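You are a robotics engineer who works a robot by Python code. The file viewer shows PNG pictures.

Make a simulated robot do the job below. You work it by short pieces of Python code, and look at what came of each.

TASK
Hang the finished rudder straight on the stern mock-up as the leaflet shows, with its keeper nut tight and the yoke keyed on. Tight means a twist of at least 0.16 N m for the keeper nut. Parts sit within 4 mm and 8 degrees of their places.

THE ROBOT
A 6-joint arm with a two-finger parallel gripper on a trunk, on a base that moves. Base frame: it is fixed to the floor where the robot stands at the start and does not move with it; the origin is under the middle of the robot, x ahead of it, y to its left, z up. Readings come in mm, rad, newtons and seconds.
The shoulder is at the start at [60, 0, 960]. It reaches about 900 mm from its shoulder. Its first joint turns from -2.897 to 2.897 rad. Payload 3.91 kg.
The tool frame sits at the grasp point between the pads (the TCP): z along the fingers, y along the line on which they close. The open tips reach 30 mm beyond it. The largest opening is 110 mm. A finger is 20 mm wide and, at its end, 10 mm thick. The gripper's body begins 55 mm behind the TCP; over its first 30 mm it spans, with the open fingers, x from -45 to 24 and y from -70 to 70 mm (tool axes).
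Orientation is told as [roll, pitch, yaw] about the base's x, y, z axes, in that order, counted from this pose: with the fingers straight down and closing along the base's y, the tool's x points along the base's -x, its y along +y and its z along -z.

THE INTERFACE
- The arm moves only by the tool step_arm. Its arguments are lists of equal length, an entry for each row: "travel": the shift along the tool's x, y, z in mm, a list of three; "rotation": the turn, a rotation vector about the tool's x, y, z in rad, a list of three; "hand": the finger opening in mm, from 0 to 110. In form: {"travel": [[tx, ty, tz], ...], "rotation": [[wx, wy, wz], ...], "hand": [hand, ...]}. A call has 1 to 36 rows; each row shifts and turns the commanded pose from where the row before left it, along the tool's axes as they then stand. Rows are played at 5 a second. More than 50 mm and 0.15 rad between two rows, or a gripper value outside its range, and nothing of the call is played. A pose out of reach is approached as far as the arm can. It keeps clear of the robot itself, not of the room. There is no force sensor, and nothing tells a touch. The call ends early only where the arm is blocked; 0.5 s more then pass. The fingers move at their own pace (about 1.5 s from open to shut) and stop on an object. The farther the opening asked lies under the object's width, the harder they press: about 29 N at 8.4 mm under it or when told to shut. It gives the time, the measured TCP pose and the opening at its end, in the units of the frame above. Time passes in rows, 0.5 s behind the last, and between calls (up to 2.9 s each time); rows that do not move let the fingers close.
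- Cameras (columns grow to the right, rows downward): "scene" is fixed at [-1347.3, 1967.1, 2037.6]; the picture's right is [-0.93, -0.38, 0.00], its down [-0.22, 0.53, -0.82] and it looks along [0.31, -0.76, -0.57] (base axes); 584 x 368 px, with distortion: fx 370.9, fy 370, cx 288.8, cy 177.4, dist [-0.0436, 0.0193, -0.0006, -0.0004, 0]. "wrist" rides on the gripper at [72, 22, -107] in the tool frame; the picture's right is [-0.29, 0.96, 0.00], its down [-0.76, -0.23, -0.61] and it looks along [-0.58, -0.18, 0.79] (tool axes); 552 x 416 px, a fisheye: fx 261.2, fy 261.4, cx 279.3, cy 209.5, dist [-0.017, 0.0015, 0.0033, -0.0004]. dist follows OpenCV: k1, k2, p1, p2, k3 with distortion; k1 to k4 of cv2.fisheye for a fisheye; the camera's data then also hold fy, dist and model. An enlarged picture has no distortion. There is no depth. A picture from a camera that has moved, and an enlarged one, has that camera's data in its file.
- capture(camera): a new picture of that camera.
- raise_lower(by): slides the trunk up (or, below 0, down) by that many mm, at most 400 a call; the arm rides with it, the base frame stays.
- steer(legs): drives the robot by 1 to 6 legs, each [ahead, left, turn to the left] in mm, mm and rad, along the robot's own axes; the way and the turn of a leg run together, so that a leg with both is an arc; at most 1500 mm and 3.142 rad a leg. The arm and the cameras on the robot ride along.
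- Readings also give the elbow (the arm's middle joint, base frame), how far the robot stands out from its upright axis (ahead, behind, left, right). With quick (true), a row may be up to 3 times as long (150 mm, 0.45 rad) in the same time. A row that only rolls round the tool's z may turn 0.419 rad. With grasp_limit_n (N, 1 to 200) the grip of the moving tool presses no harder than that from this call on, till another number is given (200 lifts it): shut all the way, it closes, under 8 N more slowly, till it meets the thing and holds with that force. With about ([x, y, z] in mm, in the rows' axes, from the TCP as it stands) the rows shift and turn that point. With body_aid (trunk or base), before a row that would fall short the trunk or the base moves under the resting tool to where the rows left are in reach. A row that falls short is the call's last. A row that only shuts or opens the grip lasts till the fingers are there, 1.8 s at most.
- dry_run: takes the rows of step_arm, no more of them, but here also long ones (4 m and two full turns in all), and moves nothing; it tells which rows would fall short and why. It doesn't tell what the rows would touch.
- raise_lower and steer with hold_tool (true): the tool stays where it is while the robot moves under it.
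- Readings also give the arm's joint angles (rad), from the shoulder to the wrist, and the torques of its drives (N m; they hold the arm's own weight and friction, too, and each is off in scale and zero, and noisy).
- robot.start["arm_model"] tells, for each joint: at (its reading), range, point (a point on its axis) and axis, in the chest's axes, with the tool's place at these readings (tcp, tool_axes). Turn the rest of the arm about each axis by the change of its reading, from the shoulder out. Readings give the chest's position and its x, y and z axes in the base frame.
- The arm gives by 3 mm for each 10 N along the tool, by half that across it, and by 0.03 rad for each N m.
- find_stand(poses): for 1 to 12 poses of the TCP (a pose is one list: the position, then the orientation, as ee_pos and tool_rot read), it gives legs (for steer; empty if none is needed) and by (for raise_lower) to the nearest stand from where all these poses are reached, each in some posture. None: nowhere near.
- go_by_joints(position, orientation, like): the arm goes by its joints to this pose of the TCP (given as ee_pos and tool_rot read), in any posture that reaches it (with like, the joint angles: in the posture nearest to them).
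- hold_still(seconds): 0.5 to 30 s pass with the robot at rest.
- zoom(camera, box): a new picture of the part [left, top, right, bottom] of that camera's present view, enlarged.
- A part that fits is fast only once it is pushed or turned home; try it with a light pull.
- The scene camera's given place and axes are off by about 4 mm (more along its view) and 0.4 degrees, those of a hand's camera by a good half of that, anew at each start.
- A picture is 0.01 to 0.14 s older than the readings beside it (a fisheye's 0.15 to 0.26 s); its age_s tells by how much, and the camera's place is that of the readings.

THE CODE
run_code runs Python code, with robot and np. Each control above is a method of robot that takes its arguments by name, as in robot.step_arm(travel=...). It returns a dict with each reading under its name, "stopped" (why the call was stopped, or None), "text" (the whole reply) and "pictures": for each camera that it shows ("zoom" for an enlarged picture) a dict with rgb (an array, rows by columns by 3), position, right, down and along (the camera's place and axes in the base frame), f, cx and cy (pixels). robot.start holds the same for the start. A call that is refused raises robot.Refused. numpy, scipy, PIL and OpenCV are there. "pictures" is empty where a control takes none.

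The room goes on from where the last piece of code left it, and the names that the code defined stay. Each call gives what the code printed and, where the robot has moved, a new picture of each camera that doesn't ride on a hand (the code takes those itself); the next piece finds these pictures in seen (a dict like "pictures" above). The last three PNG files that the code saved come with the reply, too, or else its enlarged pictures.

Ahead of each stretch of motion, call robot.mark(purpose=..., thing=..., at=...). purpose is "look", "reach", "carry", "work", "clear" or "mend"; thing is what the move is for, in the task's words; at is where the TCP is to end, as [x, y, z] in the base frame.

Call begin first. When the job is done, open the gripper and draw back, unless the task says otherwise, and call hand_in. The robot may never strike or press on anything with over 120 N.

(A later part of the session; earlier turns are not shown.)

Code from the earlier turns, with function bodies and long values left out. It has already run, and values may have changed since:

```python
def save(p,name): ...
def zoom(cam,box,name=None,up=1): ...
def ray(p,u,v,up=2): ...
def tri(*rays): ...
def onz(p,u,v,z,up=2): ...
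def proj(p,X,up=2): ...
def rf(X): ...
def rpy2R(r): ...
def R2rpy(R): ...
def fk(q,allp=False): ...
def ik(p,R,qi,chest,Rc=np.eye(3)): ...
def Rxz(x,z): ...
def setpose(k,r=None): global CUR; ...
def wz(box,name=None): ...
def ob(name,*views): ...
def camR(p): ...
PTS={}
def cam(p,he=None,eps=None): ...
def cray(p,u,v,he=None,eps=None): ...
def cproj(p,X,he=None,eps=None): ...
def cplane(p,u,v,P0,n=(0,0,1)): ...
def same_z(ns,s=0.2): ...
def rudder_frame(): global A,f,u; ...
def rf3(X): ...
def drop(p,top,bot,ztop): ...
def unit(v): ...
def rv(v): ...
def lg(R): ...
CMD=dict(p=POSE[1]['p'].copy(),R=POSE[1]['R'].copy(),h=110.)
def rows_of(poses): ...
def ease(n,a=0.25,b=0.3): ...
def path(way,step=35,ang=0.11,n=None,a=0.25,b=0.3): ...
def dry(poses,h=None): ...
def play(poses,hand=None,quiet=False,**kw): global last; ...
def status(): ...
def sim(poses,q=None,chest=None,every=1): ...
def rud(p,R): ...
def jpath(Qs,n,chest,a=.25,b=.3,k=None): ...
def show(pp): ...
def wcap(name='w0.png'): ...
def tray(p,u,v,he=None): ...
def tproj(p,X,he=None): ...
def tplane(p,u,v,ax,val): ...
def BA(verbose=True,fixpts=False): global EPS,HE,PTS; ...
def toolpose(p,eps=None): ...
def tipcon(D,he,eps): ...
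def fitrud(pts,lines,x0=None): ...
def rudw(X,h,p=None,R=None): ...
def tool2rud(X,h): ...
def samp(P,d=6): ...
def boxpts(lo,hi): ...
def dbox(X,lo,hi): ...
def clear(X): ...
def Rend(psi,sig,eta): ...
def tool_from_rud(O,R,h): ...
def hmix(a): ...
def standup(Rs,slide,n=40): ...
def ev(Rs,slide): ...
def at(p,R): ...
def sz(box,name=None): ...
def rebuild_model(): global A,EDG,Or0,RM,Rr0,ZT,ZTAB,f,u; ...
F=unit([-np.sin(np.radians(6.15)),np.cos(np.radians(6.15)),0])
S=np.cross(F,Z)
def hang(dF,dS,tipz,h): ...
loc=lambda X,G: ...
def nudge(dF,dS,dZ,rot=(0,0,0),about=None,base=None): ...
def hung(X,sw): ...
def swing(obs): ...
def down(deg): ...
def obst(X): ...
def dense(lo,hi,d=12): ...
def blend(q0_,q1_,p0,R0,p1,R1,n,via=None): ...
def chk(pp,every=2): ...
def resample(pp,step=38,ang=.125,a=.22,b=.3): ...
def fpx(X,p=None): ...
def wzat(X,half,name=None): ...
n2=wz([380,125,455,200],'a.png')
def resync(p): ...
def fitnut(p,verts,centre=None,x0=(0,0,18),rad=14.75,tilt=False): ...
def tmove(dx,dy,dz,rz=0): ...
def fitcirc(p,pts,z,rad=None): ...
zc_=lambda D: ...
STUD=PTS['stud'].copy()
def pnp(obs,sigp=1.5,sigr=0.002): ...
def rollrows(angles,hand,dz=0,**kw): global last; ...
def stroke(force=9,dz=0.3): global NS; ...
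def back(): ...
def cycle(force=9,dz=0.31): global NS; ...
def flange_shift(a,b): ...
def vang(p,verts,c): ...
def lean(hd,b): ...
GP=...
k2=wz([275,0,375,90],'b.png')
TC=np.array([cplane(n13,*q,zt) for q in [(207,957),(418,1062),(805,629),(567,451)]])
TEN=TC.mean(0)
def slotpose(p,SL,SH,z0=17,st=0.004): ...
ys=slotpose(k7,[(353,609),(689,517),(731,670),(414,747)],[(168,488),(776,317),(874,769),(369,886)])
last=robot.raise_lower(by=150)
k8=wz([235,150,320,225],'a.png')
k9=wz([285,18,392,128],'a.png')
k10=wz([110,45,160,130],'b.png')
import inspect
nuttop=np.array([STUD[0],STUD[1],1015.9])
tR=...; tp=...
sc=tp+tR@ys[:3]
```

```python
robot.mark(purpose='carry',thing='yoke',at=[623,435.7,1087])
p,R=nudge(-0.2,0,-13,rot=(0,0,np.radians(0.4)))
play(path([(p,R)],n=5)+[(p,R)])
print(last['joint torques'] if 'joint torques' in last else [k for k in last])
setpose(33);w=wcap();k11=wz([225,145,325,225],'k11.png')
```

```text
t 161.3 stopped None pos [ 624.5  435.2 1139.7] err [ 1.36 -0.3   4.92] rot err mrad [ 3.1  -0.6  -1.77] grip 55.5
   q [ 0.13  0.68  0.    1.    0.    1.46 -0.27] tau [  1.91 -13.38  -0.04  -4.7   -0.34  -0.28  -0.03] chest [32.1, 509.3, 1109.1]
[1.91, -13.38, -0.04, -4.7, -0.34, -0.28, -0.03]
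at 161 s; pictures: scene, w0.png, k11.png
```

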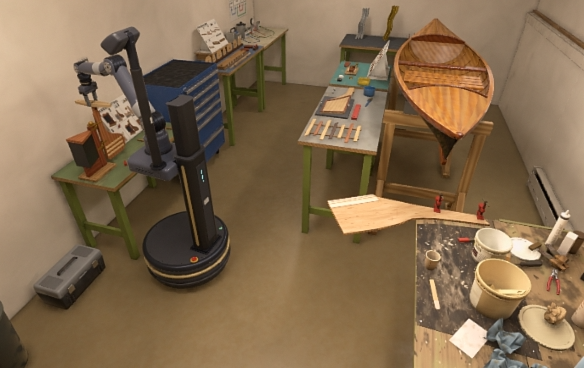

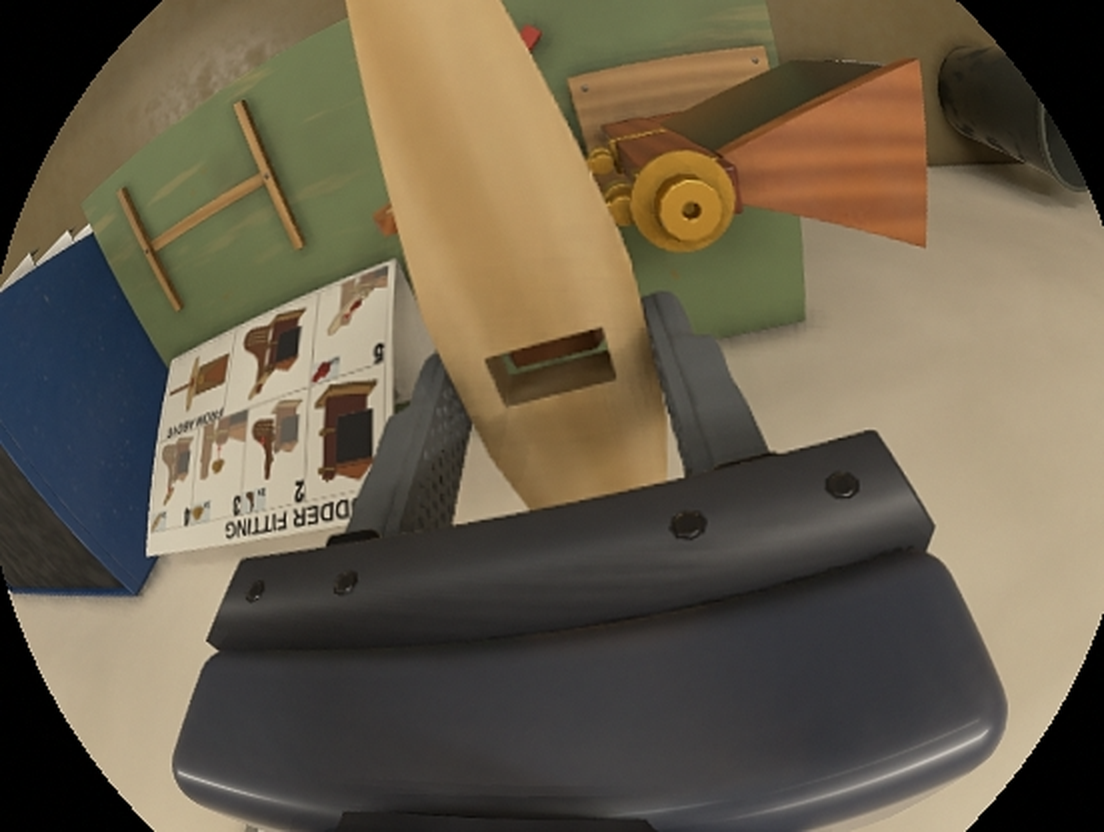

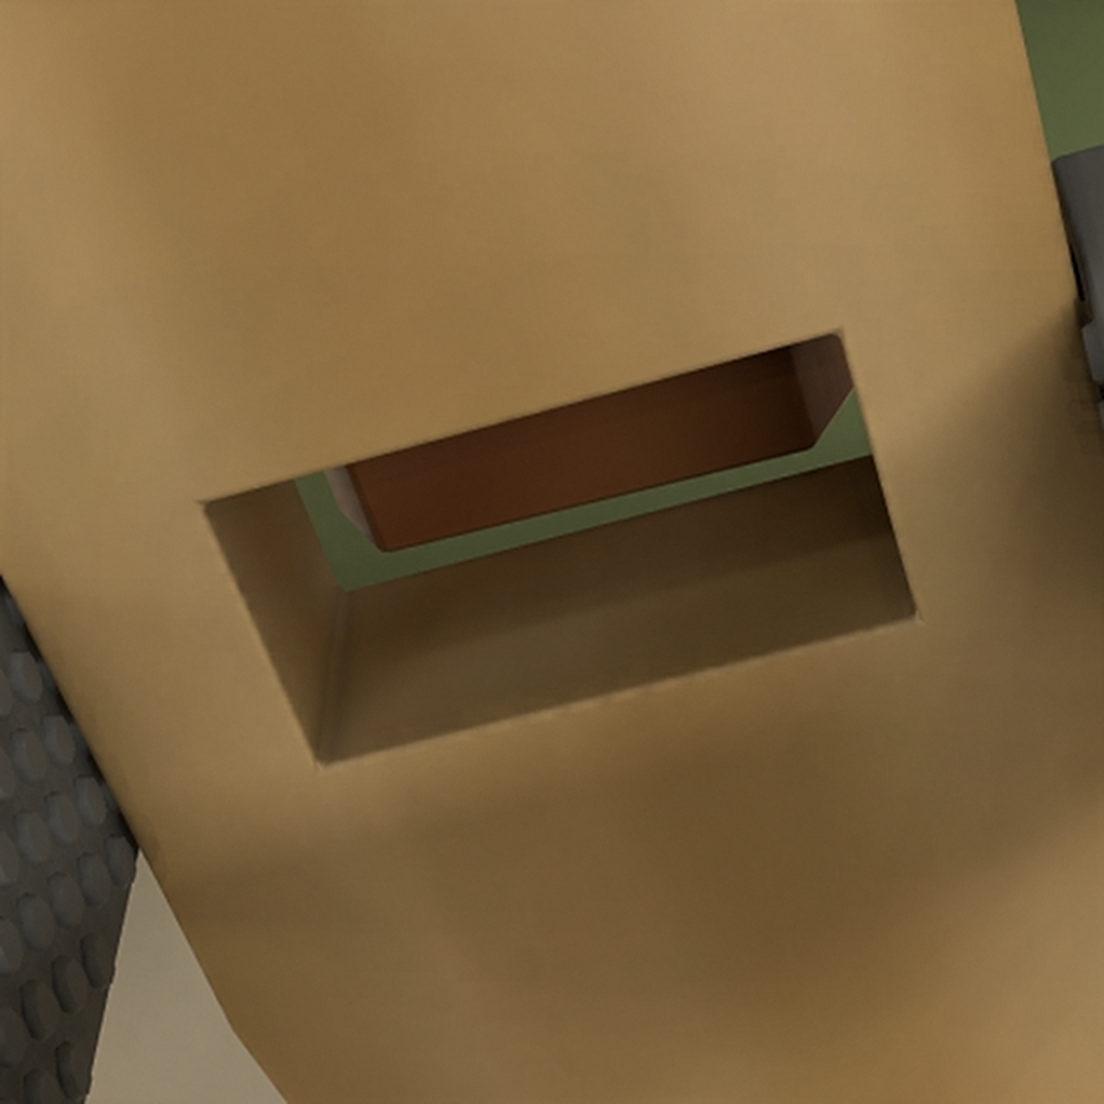

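```python
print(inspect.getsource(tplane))
for nm,(u,v) in dict(tenL=(383,551),tenR=(815,446),slotbL=(346,591),slotbR=(872,456),slotbNL=(297,479)).items():
    print(nm,tplane(k11,u,v,32.5))
for nm,(u,v) in dict(a=(203,502),b=(841,327),c=(919,617),d=(322,767)).items():
    print(nm,tplane(k11,u,v,15.2))
s1=sz([80,100,112,124],'s1.png')
```

```text
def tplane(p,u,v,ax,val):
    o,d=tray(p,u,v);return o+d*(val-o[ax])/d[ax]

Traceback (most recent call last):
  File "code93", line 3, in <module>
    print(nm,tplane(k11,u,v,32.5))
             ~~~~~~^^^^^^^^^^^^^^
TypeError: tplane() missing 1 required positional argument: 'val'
at 161 s; pictures: none, as the robot has not moved
```

```python
for nm,(u,v) in dict(tenL=(383,551),tenR=(815,446),slotbL=(346,591),slotbR=(872,456),slotbNL=(297,479)).items():
    print(nm,tplane(k11,u,v,2,32.5))
for nm,(u,v) in dict(a=(203,502),b=(841,327),c=(919,617),d=(322,767)).items():
    print(nm,tplane(k11,u,v,2,15.2))
s1=sz([80,100,112,124],'s1.png')
```

```text
tenL [ -4.91 -13.34  32.5 ]
tenR [-5.39 12.44 32.5 ]
slotbL [ -6.88 -16.34  32.5 ]
slotbR [-6.95 15.38 32.5 ]
slotbNL [  1.06 -16.43  32.5 ]
a [ 10.24 -16.42  15.2 ]
b [10.47 16.63 15.2 ]
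c [-6.88 16.53 15.2 ]
d [ -7.02 -16.42  15.2 ]
at 161 s; pictures: s1.png
```

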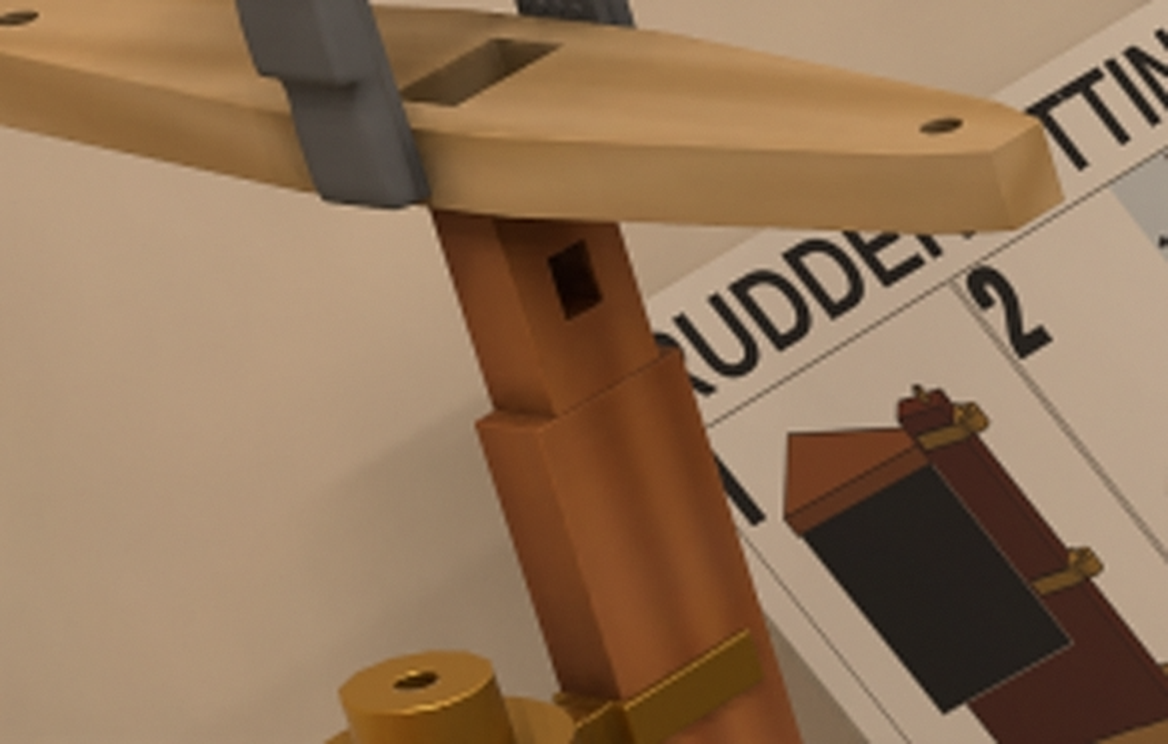

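```python
robot.mark(purpose='mend',thing='yoke',at=[622.3,435.3,1140.5])
a=tmove(0,0,-6.5); b=tmove(1.0,0,-6.8,np.radians(1.0))
play([a,b,b,b])
setpose(34);k11=wz([225,145,325,225],'k11.png')
```

```text
t 162.4 stopped None pos [ 622.5  435.8 1141.8] err [0.35 0.43 0.22] rot err mrad [ 1.76  2.21 -0.32] grip 55.5
   q [ 0.13  0.68  0.    1.    0.    1.47 -0.26] tau [  0.95 -18.64   0.09  -8.11   0.05   0.09   0.01] chest [32.4, 509.7, 1109.4]
at 162 s; pictures: scene, k11.png
```

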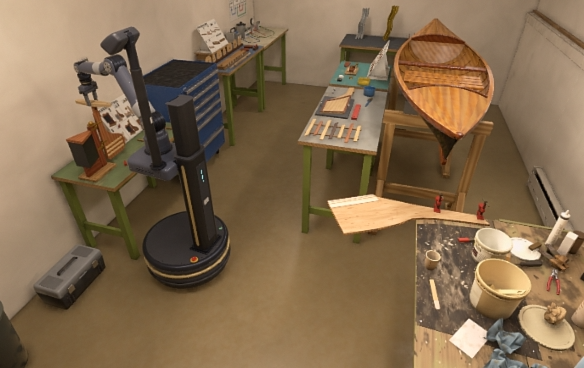

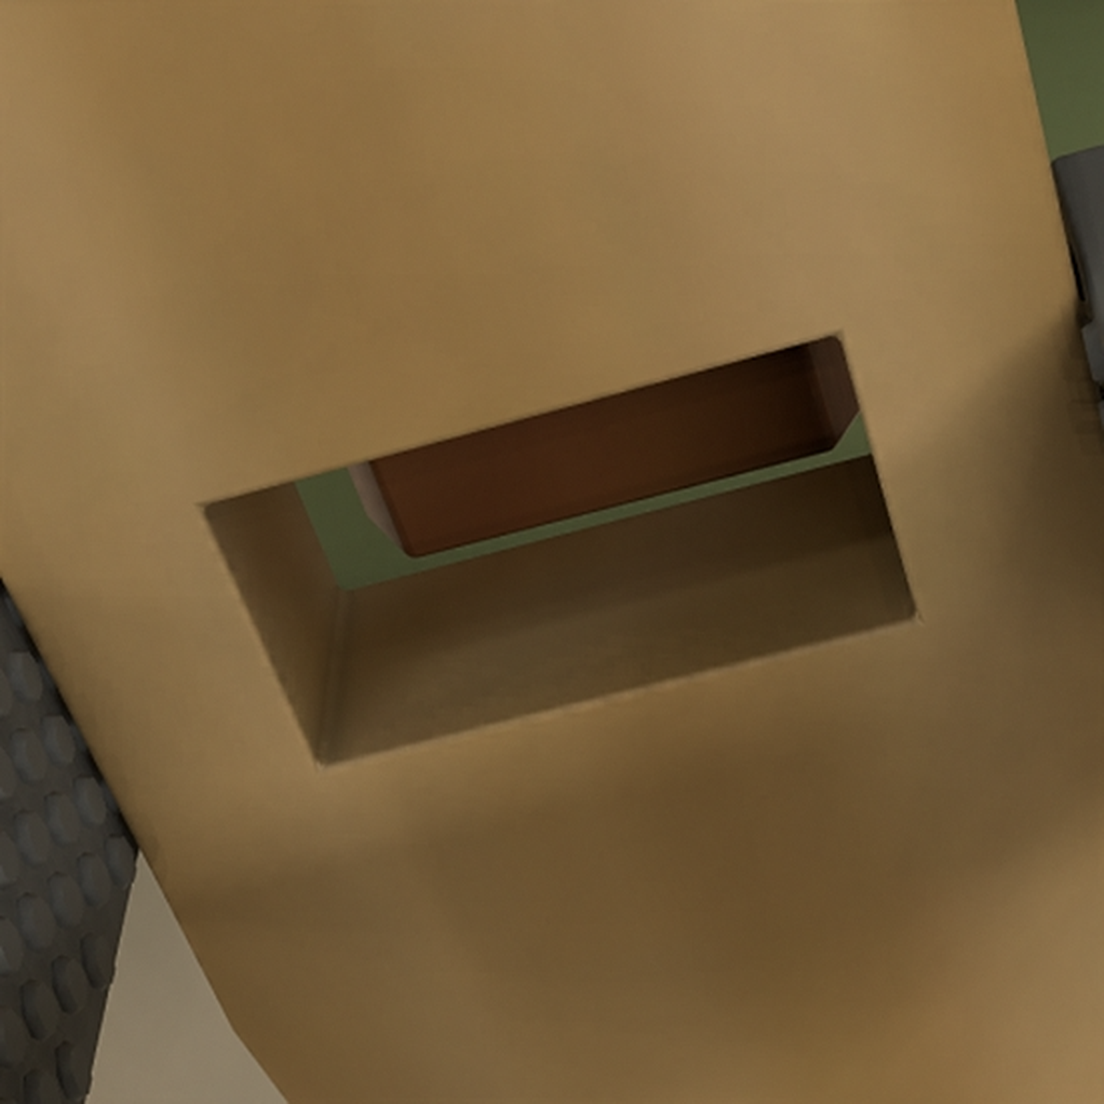

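```python
for z in (32.5,33,33.5,34,34.5):
    a=tplane(k11,410,558,2,z);b=tplane(k11,833,449,2,z);print(z,a,b,np.linalg.norm(a-b))
w=wcap()
k9b=wz([290,55,380,145],'k9.png')
```

```text
32.5 [ -5.81 -11.99  32.5 ] [-5.87 13.37 32.5 ] 25.358559620057
33 [ -6.1  -12.12  33.  ] [-6.16 13.33 33.  ] 25.450195899319446
33.5 [ -6.39 -12.25  33.5 ] [-6.45 13.29 33.5 ] 25.54183217858189
34 [ -6.67 -12.38  34.  ] [-6.73 13.26 34.  ] 25.633468457844327
34.5 [ -6.96 -12.5   34.5 ] [-7.02 13.22 34.5 ] 25.725104737106772
at 162 s; pictures: w0.png, k9.png
```

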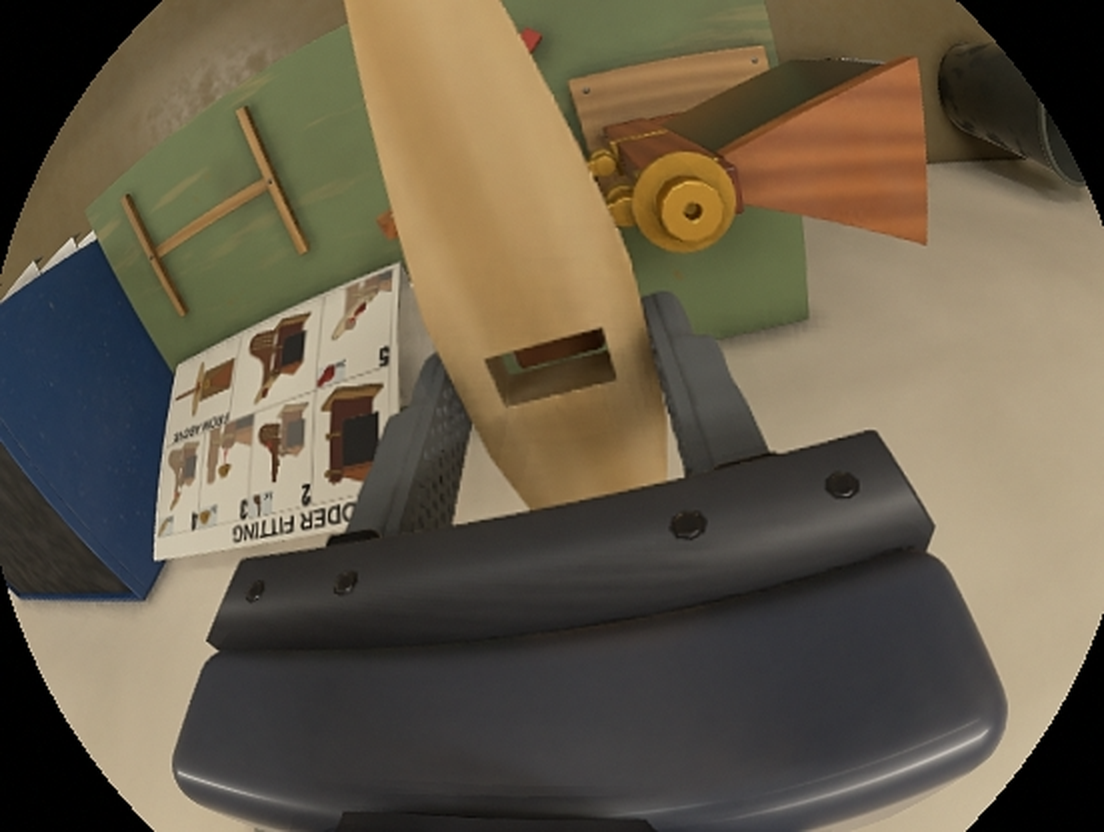

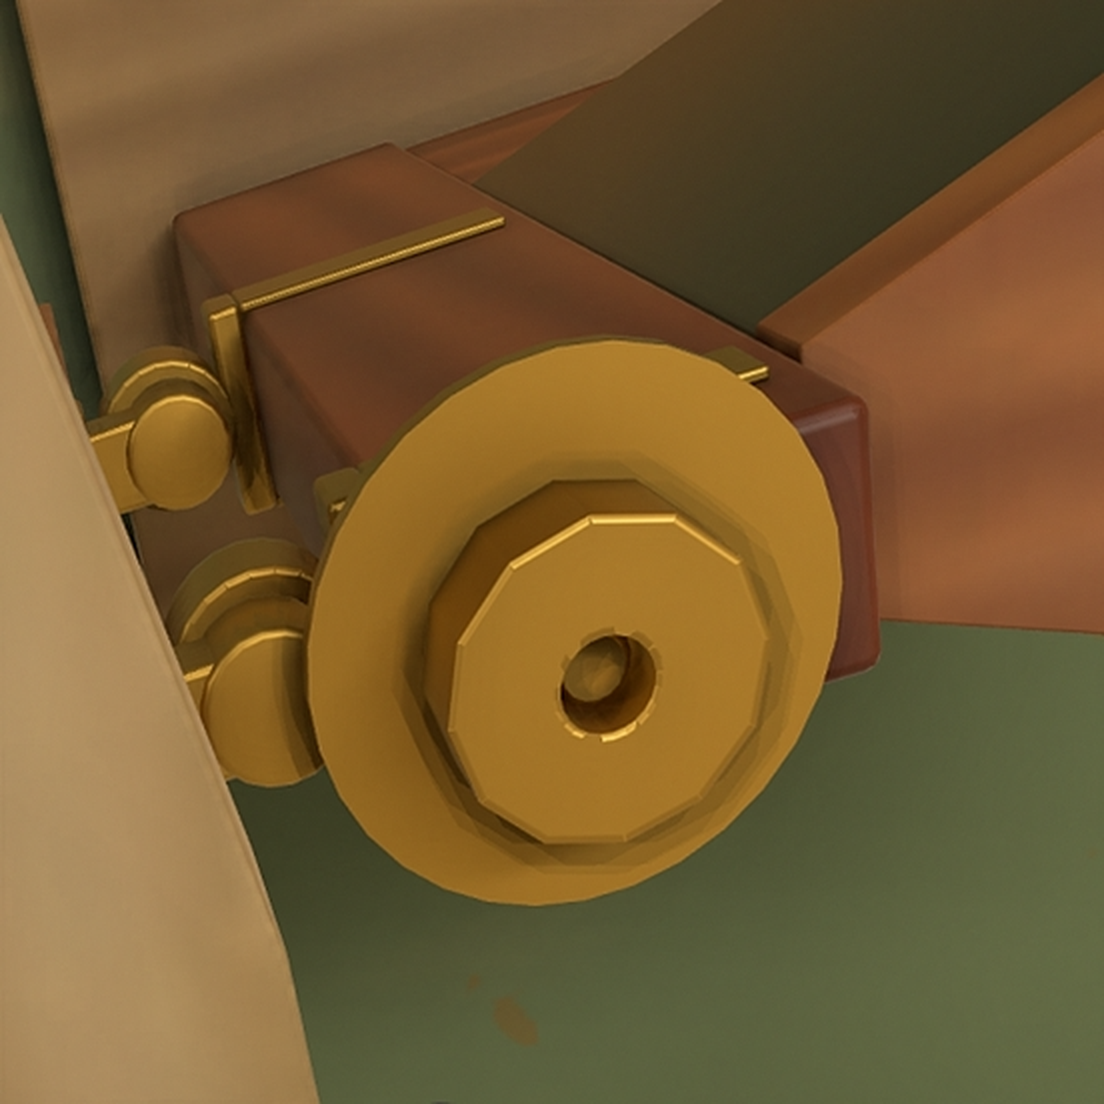

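```python
robot.mark(purpose='carry',thing='yoke',at=[622.3,435.4,1087])
a=[tmove(0,0,d) for d in (1.2,2.6,4.2,6,6)]
play(a)
setpose(35);k11=wz([225,145,325,225],'k11.png')
```

```text
t 163.5 stopped None pos [ 621.4  436.  1134. ] err [-0.75  0.63 -1.58] rot err mrad [ 1.99  0.23 -0.32] grip 55.5
   q [ 0.13  0.68  0.    1.02  0.    1.44 -0.26] tau [  0.94 -18.34  -0.05  -7.44  -0.07   0.46  -0.04] chest [32.5, 509.8, 1109.4]
at 164 s; pictures: scene, k11.png
```

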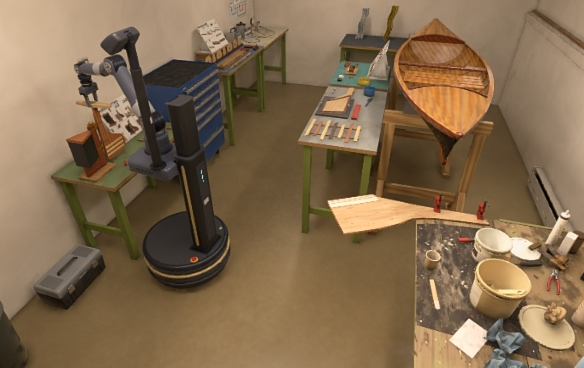

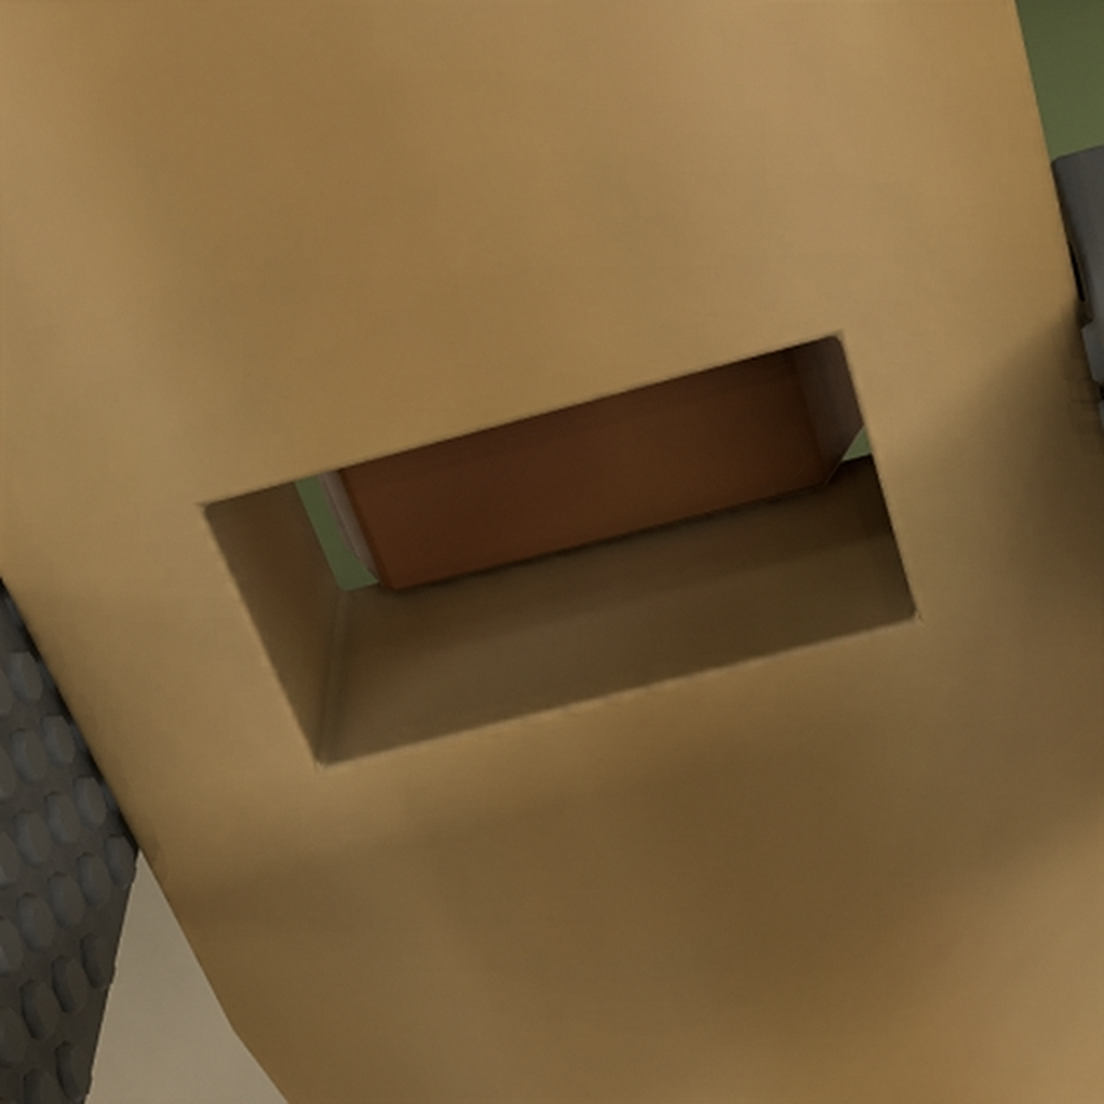

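```python
p,R=nudge(0,0.2,-41)
play(path([(p,R)],n=7))
setpose(36);k11=wz([200,125,350,275],'k11.png');s1=sz([80,100,112,124],'s1.png')
```

```text
t 165.2 stopped None pos [ 623.   435.7 1095.5] err [0.65 0.31 0.92] rot err mrad [ 1.76  2.21 -0.32] grip 55.5
   q [ 0.13  0.71  0.    1.09  0.    1.34 -0.26] tau [  1.01 -19.02  -0.22  -7.62   0.05  -0.02  -0.02] chest [32.4, 509.8, 1109.4]
at 165 s; pictures: scene, k11.png, s1.png
```

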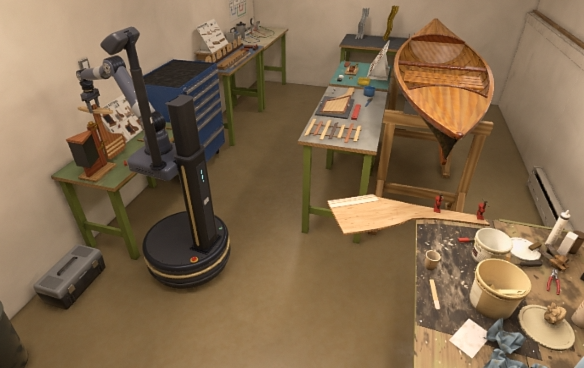

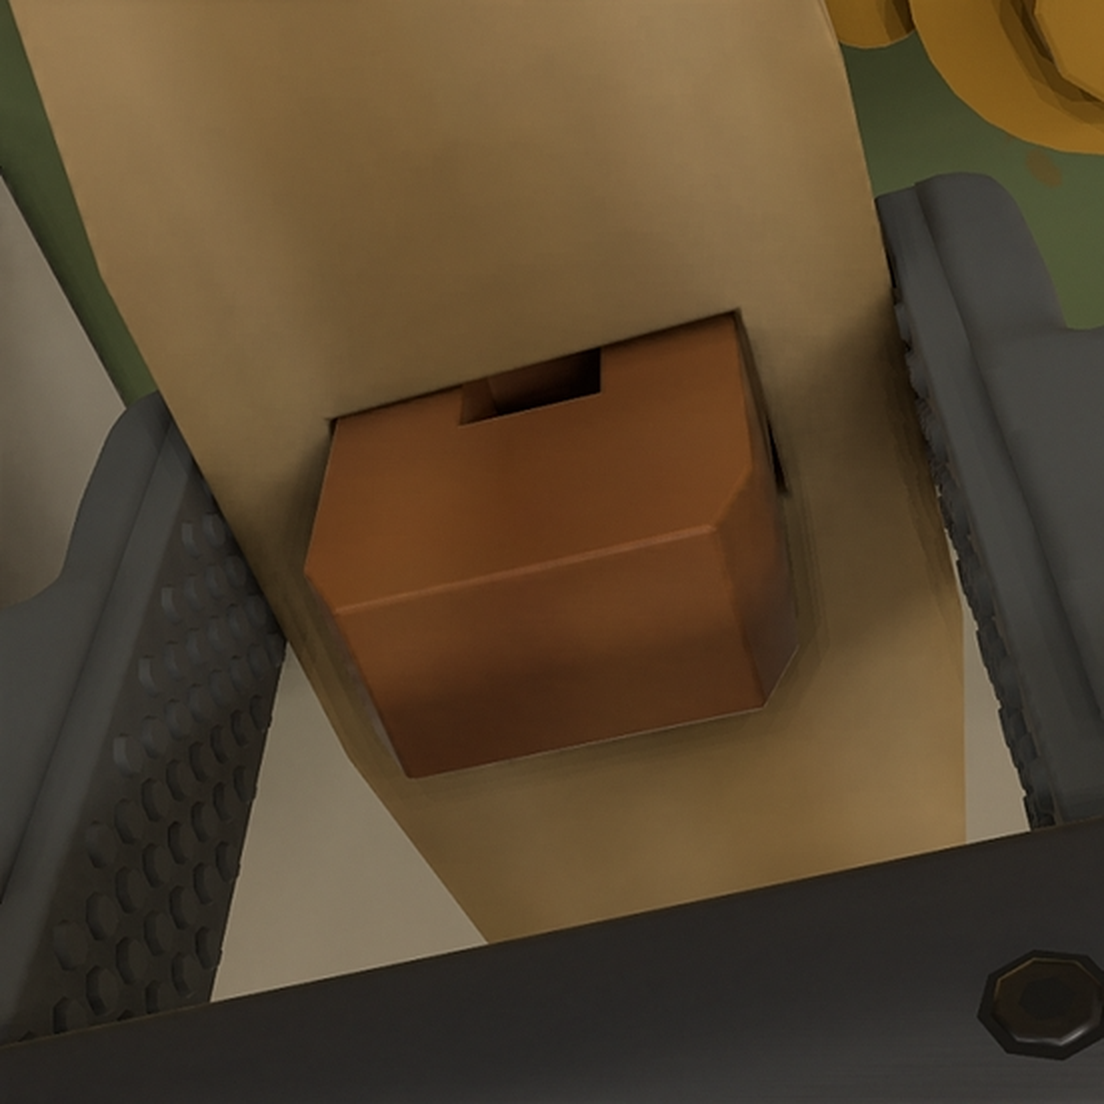

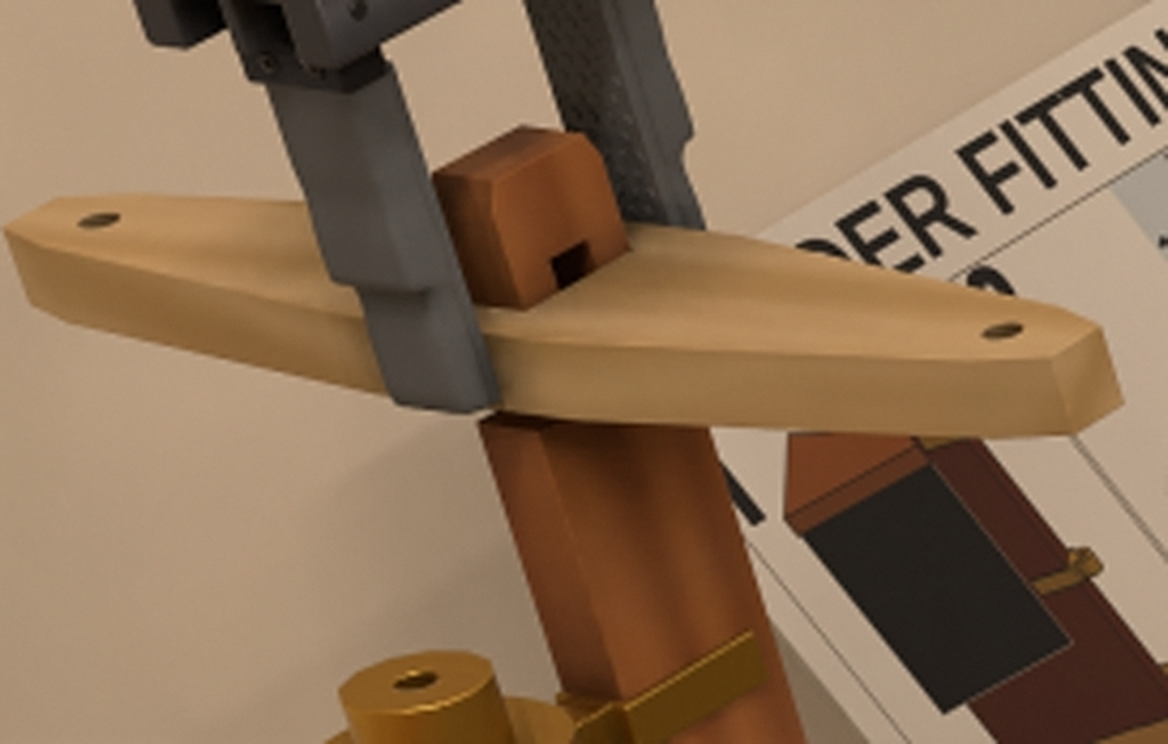

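```python
robot.mark(purpose='work',thing='yoke',at=[622.4,435.4,1087])
a=[tmove(0,0,d) for d in (3,6,8.5,10,10)]
play(a)
setpose(37);k11=wz([200,125,350,275],'k11.png');s1=sz([80,100,112,124],'s1.png')
```

```text
t 166.3 stopped None pos [ 622.5  436.  1088.2] err [0.15 0.61 3.62] rot err mrad [ 4.2  -1.53  2.68] grip 55.5
   q [ 0.14  0.72  0.    1.1   0.01  1.33 -0.26] tau [  0.97 -15.68  -0.09  -5.89   0.06  -0.01  -0.01] chest [31.9, 509.8, 1109.6]
at 166 s; pictures: scene, k11.png, s1.png
```

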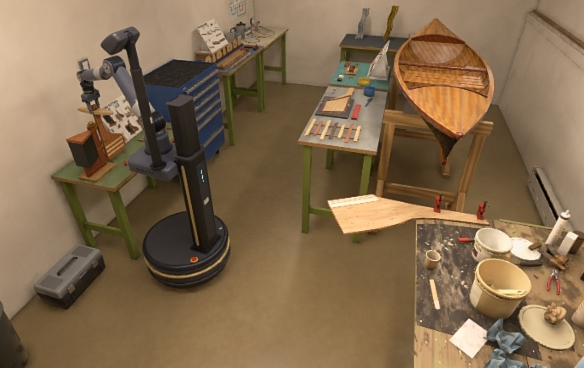

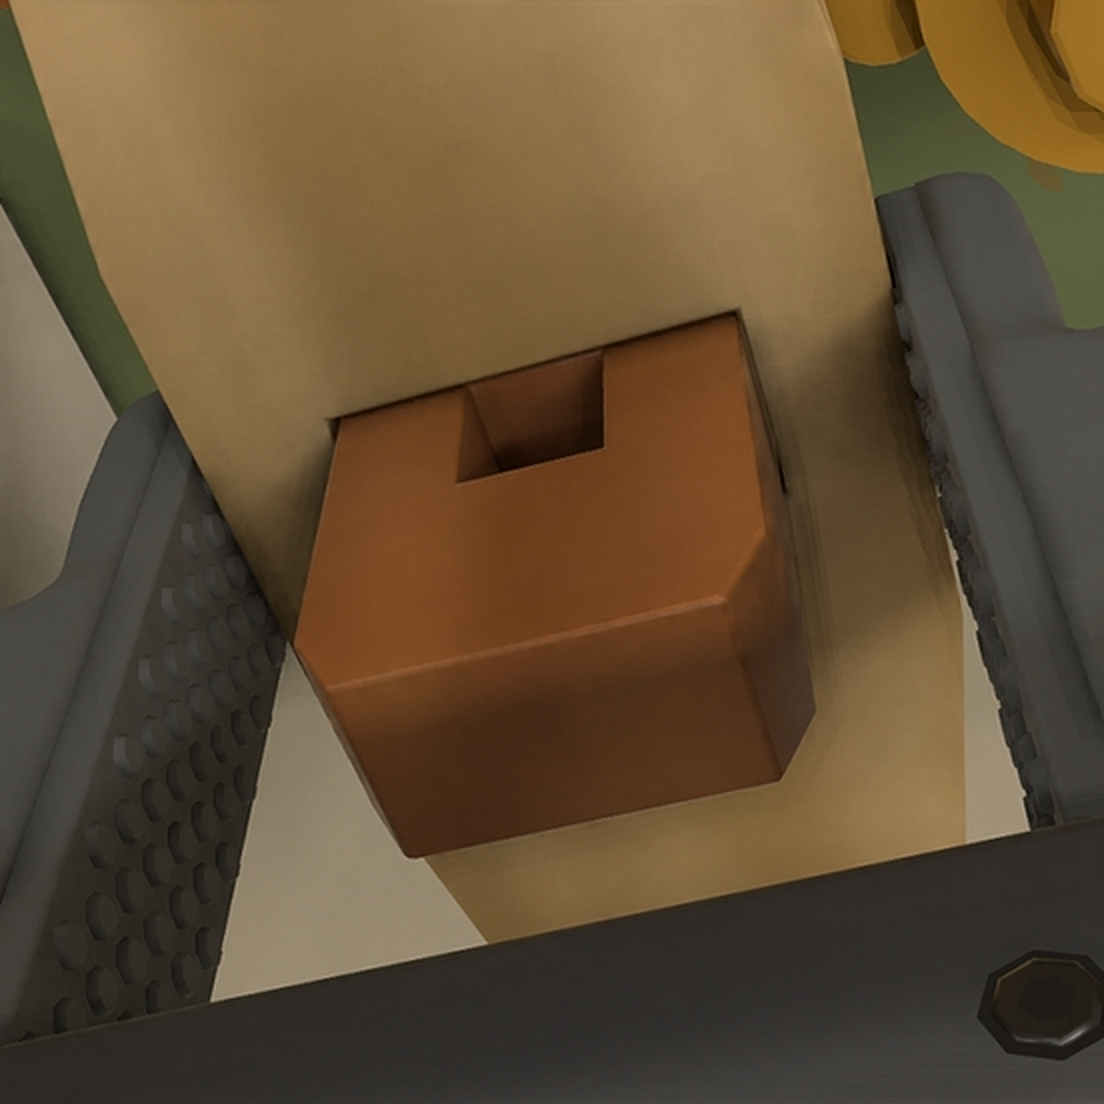

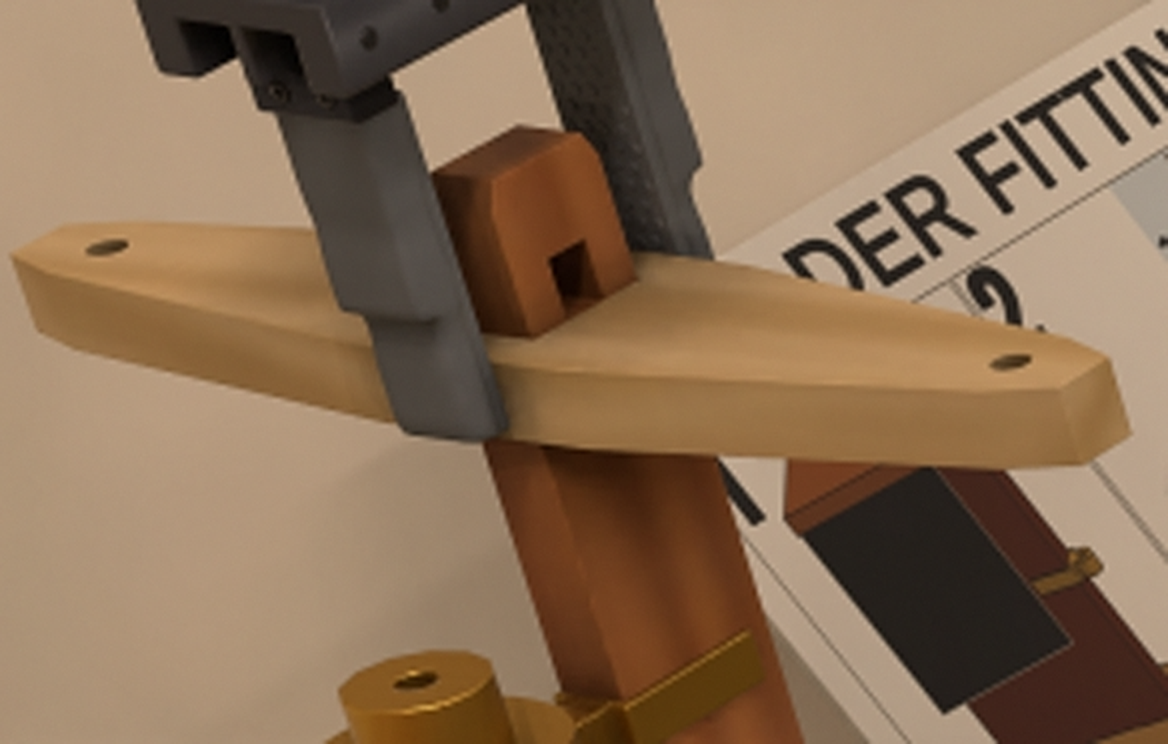

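```python
for nm,(u,v) in dict(tl=(457,483),tr=(603,447),bl=(467,387),br=(604,351),topL=(330,689),topR=(721,597),chL=(295,645),chR=(761,533),yL=(342,418),yR=(735,316)).items():
    print(nm,tplane(k11,u,v,0,9.5))
for nm,(u,v) in dict(topL=(330,689),topR=(721,597),fL=(408,857),fR=(781,780)).items():
    print(nm,tplane(k11,u,v,2,32.5-52))
print(GP.shape, GP.min(0),GP.max(0))
print(robot.start['arm_model'])
print({k:v for k,v in last.items() if k not in('pictures','text')})
from PIL import Image
for nm,p in (('n2',n2),('k2',k2)):
    im=Image.fromarray(p['rgb']);im.resize((im.width*2,im.height*2),Image.LANCZOS).save(nm+'_.png')
```

```text
tl [ 9.5  -5.29  2.02]
tr [9.5  5.57 1.82]
bl [ 9.5  -5.3  15.67]
br [ 9.5   5.75 15.58]
topL [  9.5  -12.5  -18.57]
topR [  9.5   12.84 -18.71]
chL [  9.5  -15.65 -12.92]
chR [  9.5   15.76 -13.12]
yL [  9.5  -15.7   16.05]
yR [ 9.5  16.03 15.59]
topL [ 10.18 -12.11 -19.5 ]
topR [ 10.08  12.94 -19.5 ]
fL [ -4.95 -12.52 -19.5 ]
fR [ -5.37  13.05 -19.5 ]
(1121, 3) [ -45.  -70. -245.] [95. 70. 30.]
{'at': [-0.17418, 0.03979, 0.0, 1.1568, 0.0, 1.94447, 0.17314], 'range': [[-2.86234, 2.86234], [-1.46608, 2.05949], [0.0, 0.0], [0.03491, 2.6529], [-2.86234, 2.86234], [-2.00713, 2.00713], [-3.00197, 3.00197]], 'point': [[59.9, -0.4, -165.5], [59.8, -0.5, 0.2], [64.1, 0.2, 109.3], [44.5, -3.4, 365.1], [153.9, 15.8, 376.5], [363.4, 52.7, 460.0], [363.4, 52.7, 390.0]], 'axis': [[0.0002, 0.0005, -1.0], [-0.1733, 0.9849, 0.0005], [0.0, 0.0, 0.0], [-0.1733, 0.9849, 0.0005], [0.9167, 0.1611, 0.3657], [-0.1732, 0.9849, 0.0004], [0.0006, 0.0005, -1.0]], 'slides': [False, False, False, False, False, False, False], 'tcp': [363.5, 52.8, 255.0], 'tool_axes': [[-1.0, -0.001, -0.0006], [-0.001, 1.0, 0.0005], [0.0006, 0.0005, -1.0]]}
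{'stopped': None, 't': 166.3, 'ee_pos': [622.5, 436.0, 1088.2], 'tool_rot': [0.004, -0.002, 0.117], 'grip_width': 55.5, 'joint angles': [0.136, 0.719, 0.0, 1.096, 0.007, 1.326, -0.258], 'joint torques': [0.97, -15.68, -0.09, -5.89, 0.06, -0.01, -0.01], 'elbow': [307.8, 475.4, 1403.0], "joints allow a turn about the tool's z of": [3.142, -2.618], 'trunk travel left (down, up)': [-550.0, 40.0], 'robot x, y, heading': [29.6, 512.6, -0.009], 'stands out': [639.0, 296.0, 296.0, 296.0], 'chest position': [31.9, 509.8, 1109.6], 'chest axes': [[1.0, -0.0044, -0.0006], [0.0044, 1.0, -0.0003], [0.0006, 0.0003, 1.0]]}
at 166 s; pictures: n2_.png, k2_.png
```

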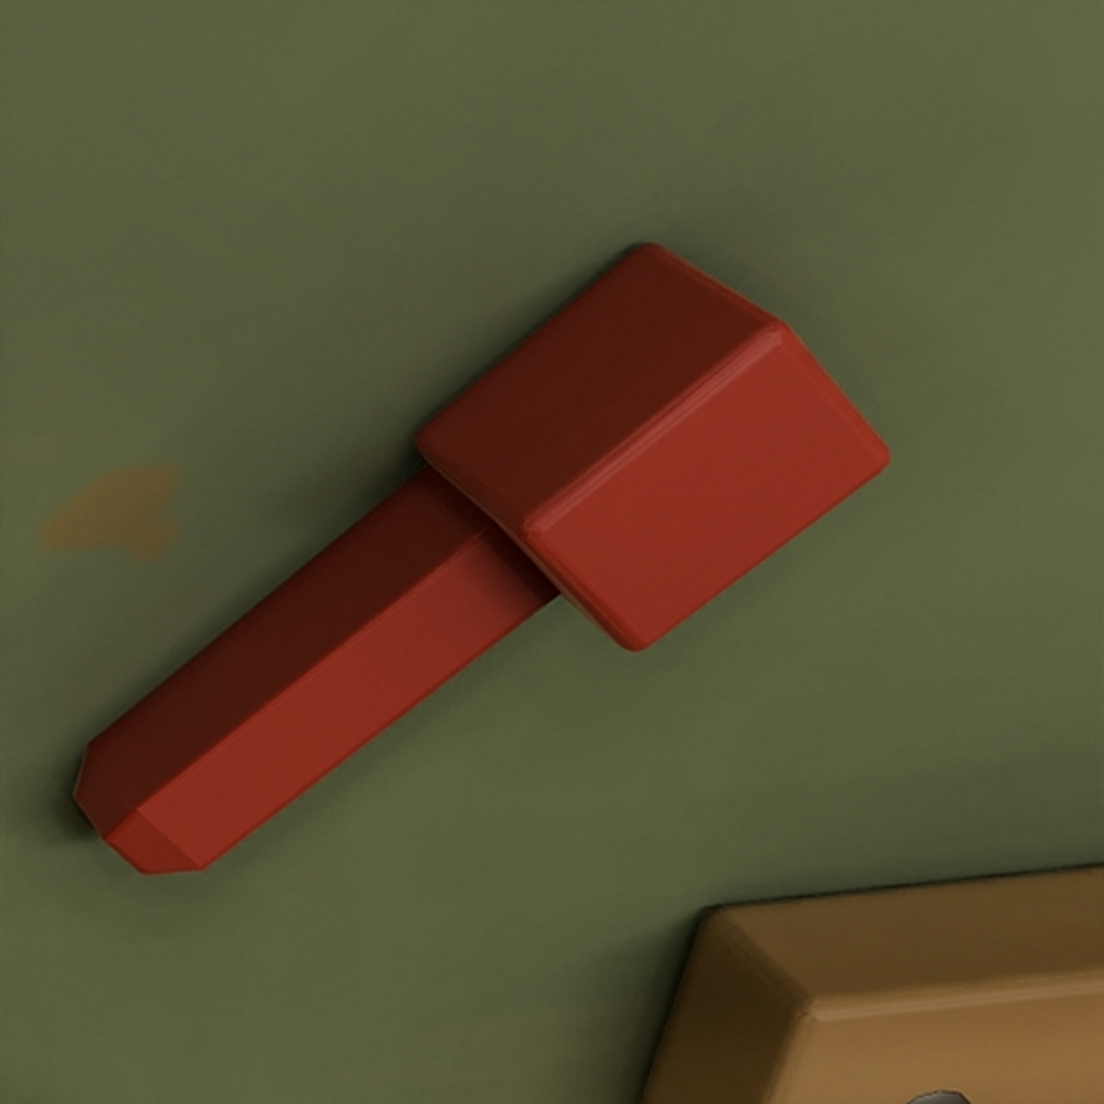

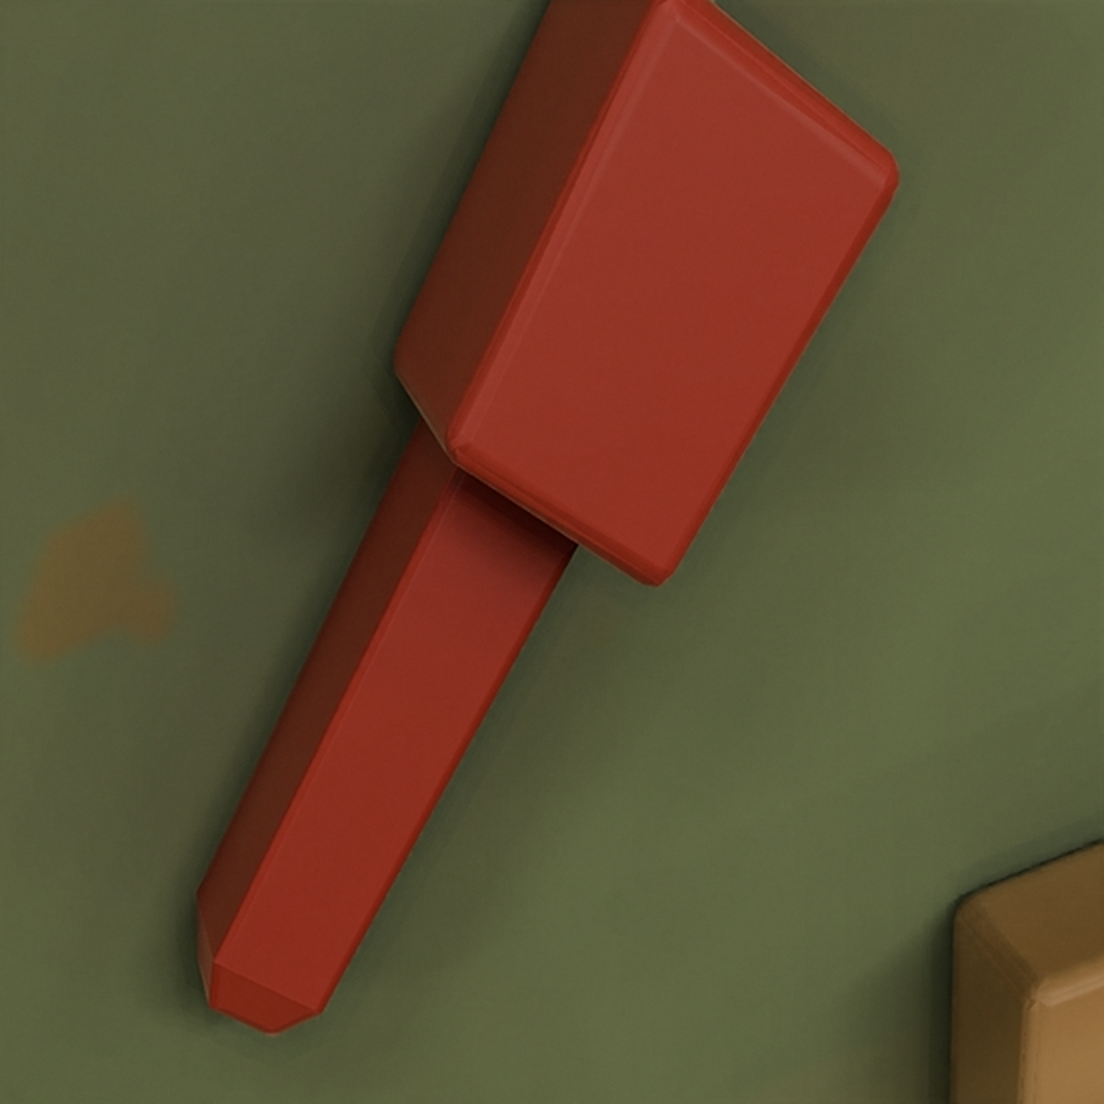

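```python
for u,v in [(1060,388),(1105,358),(12,256),(62,224),(1010,362),(108,247)]:
    try: print(cplane(s1,u,v,1072))
    except Exception as e: print(e);break
s2=sz([60,20,200,160],'s2.png')
s3=sz([40,120,160,210],'s3.png')
Kh=np.array([PTS['k_%d'%i] for i in range(1,7)]);print(Kh)
```

```text
[ 493.18  427.08 1072.  ]
[ 495.69  412.07 1072.  ]
[ 746.98  461.32 1072.  ]
[ 750.8   444.96 1072.  ]
[ 512.36  421.2  1072.  ]
[ 732.08  450.05 1072.  ]
[[485.   430.47 697.74]
 [495.3  442.7  698.11]
 [511.31 429.27 698.34]
 [500.48 416.68 698.37]
 [529.57 396.75 690.79]
 [536.05 404.24 690.61]]
at 166 s; pictures: s2.png, s3.png
```

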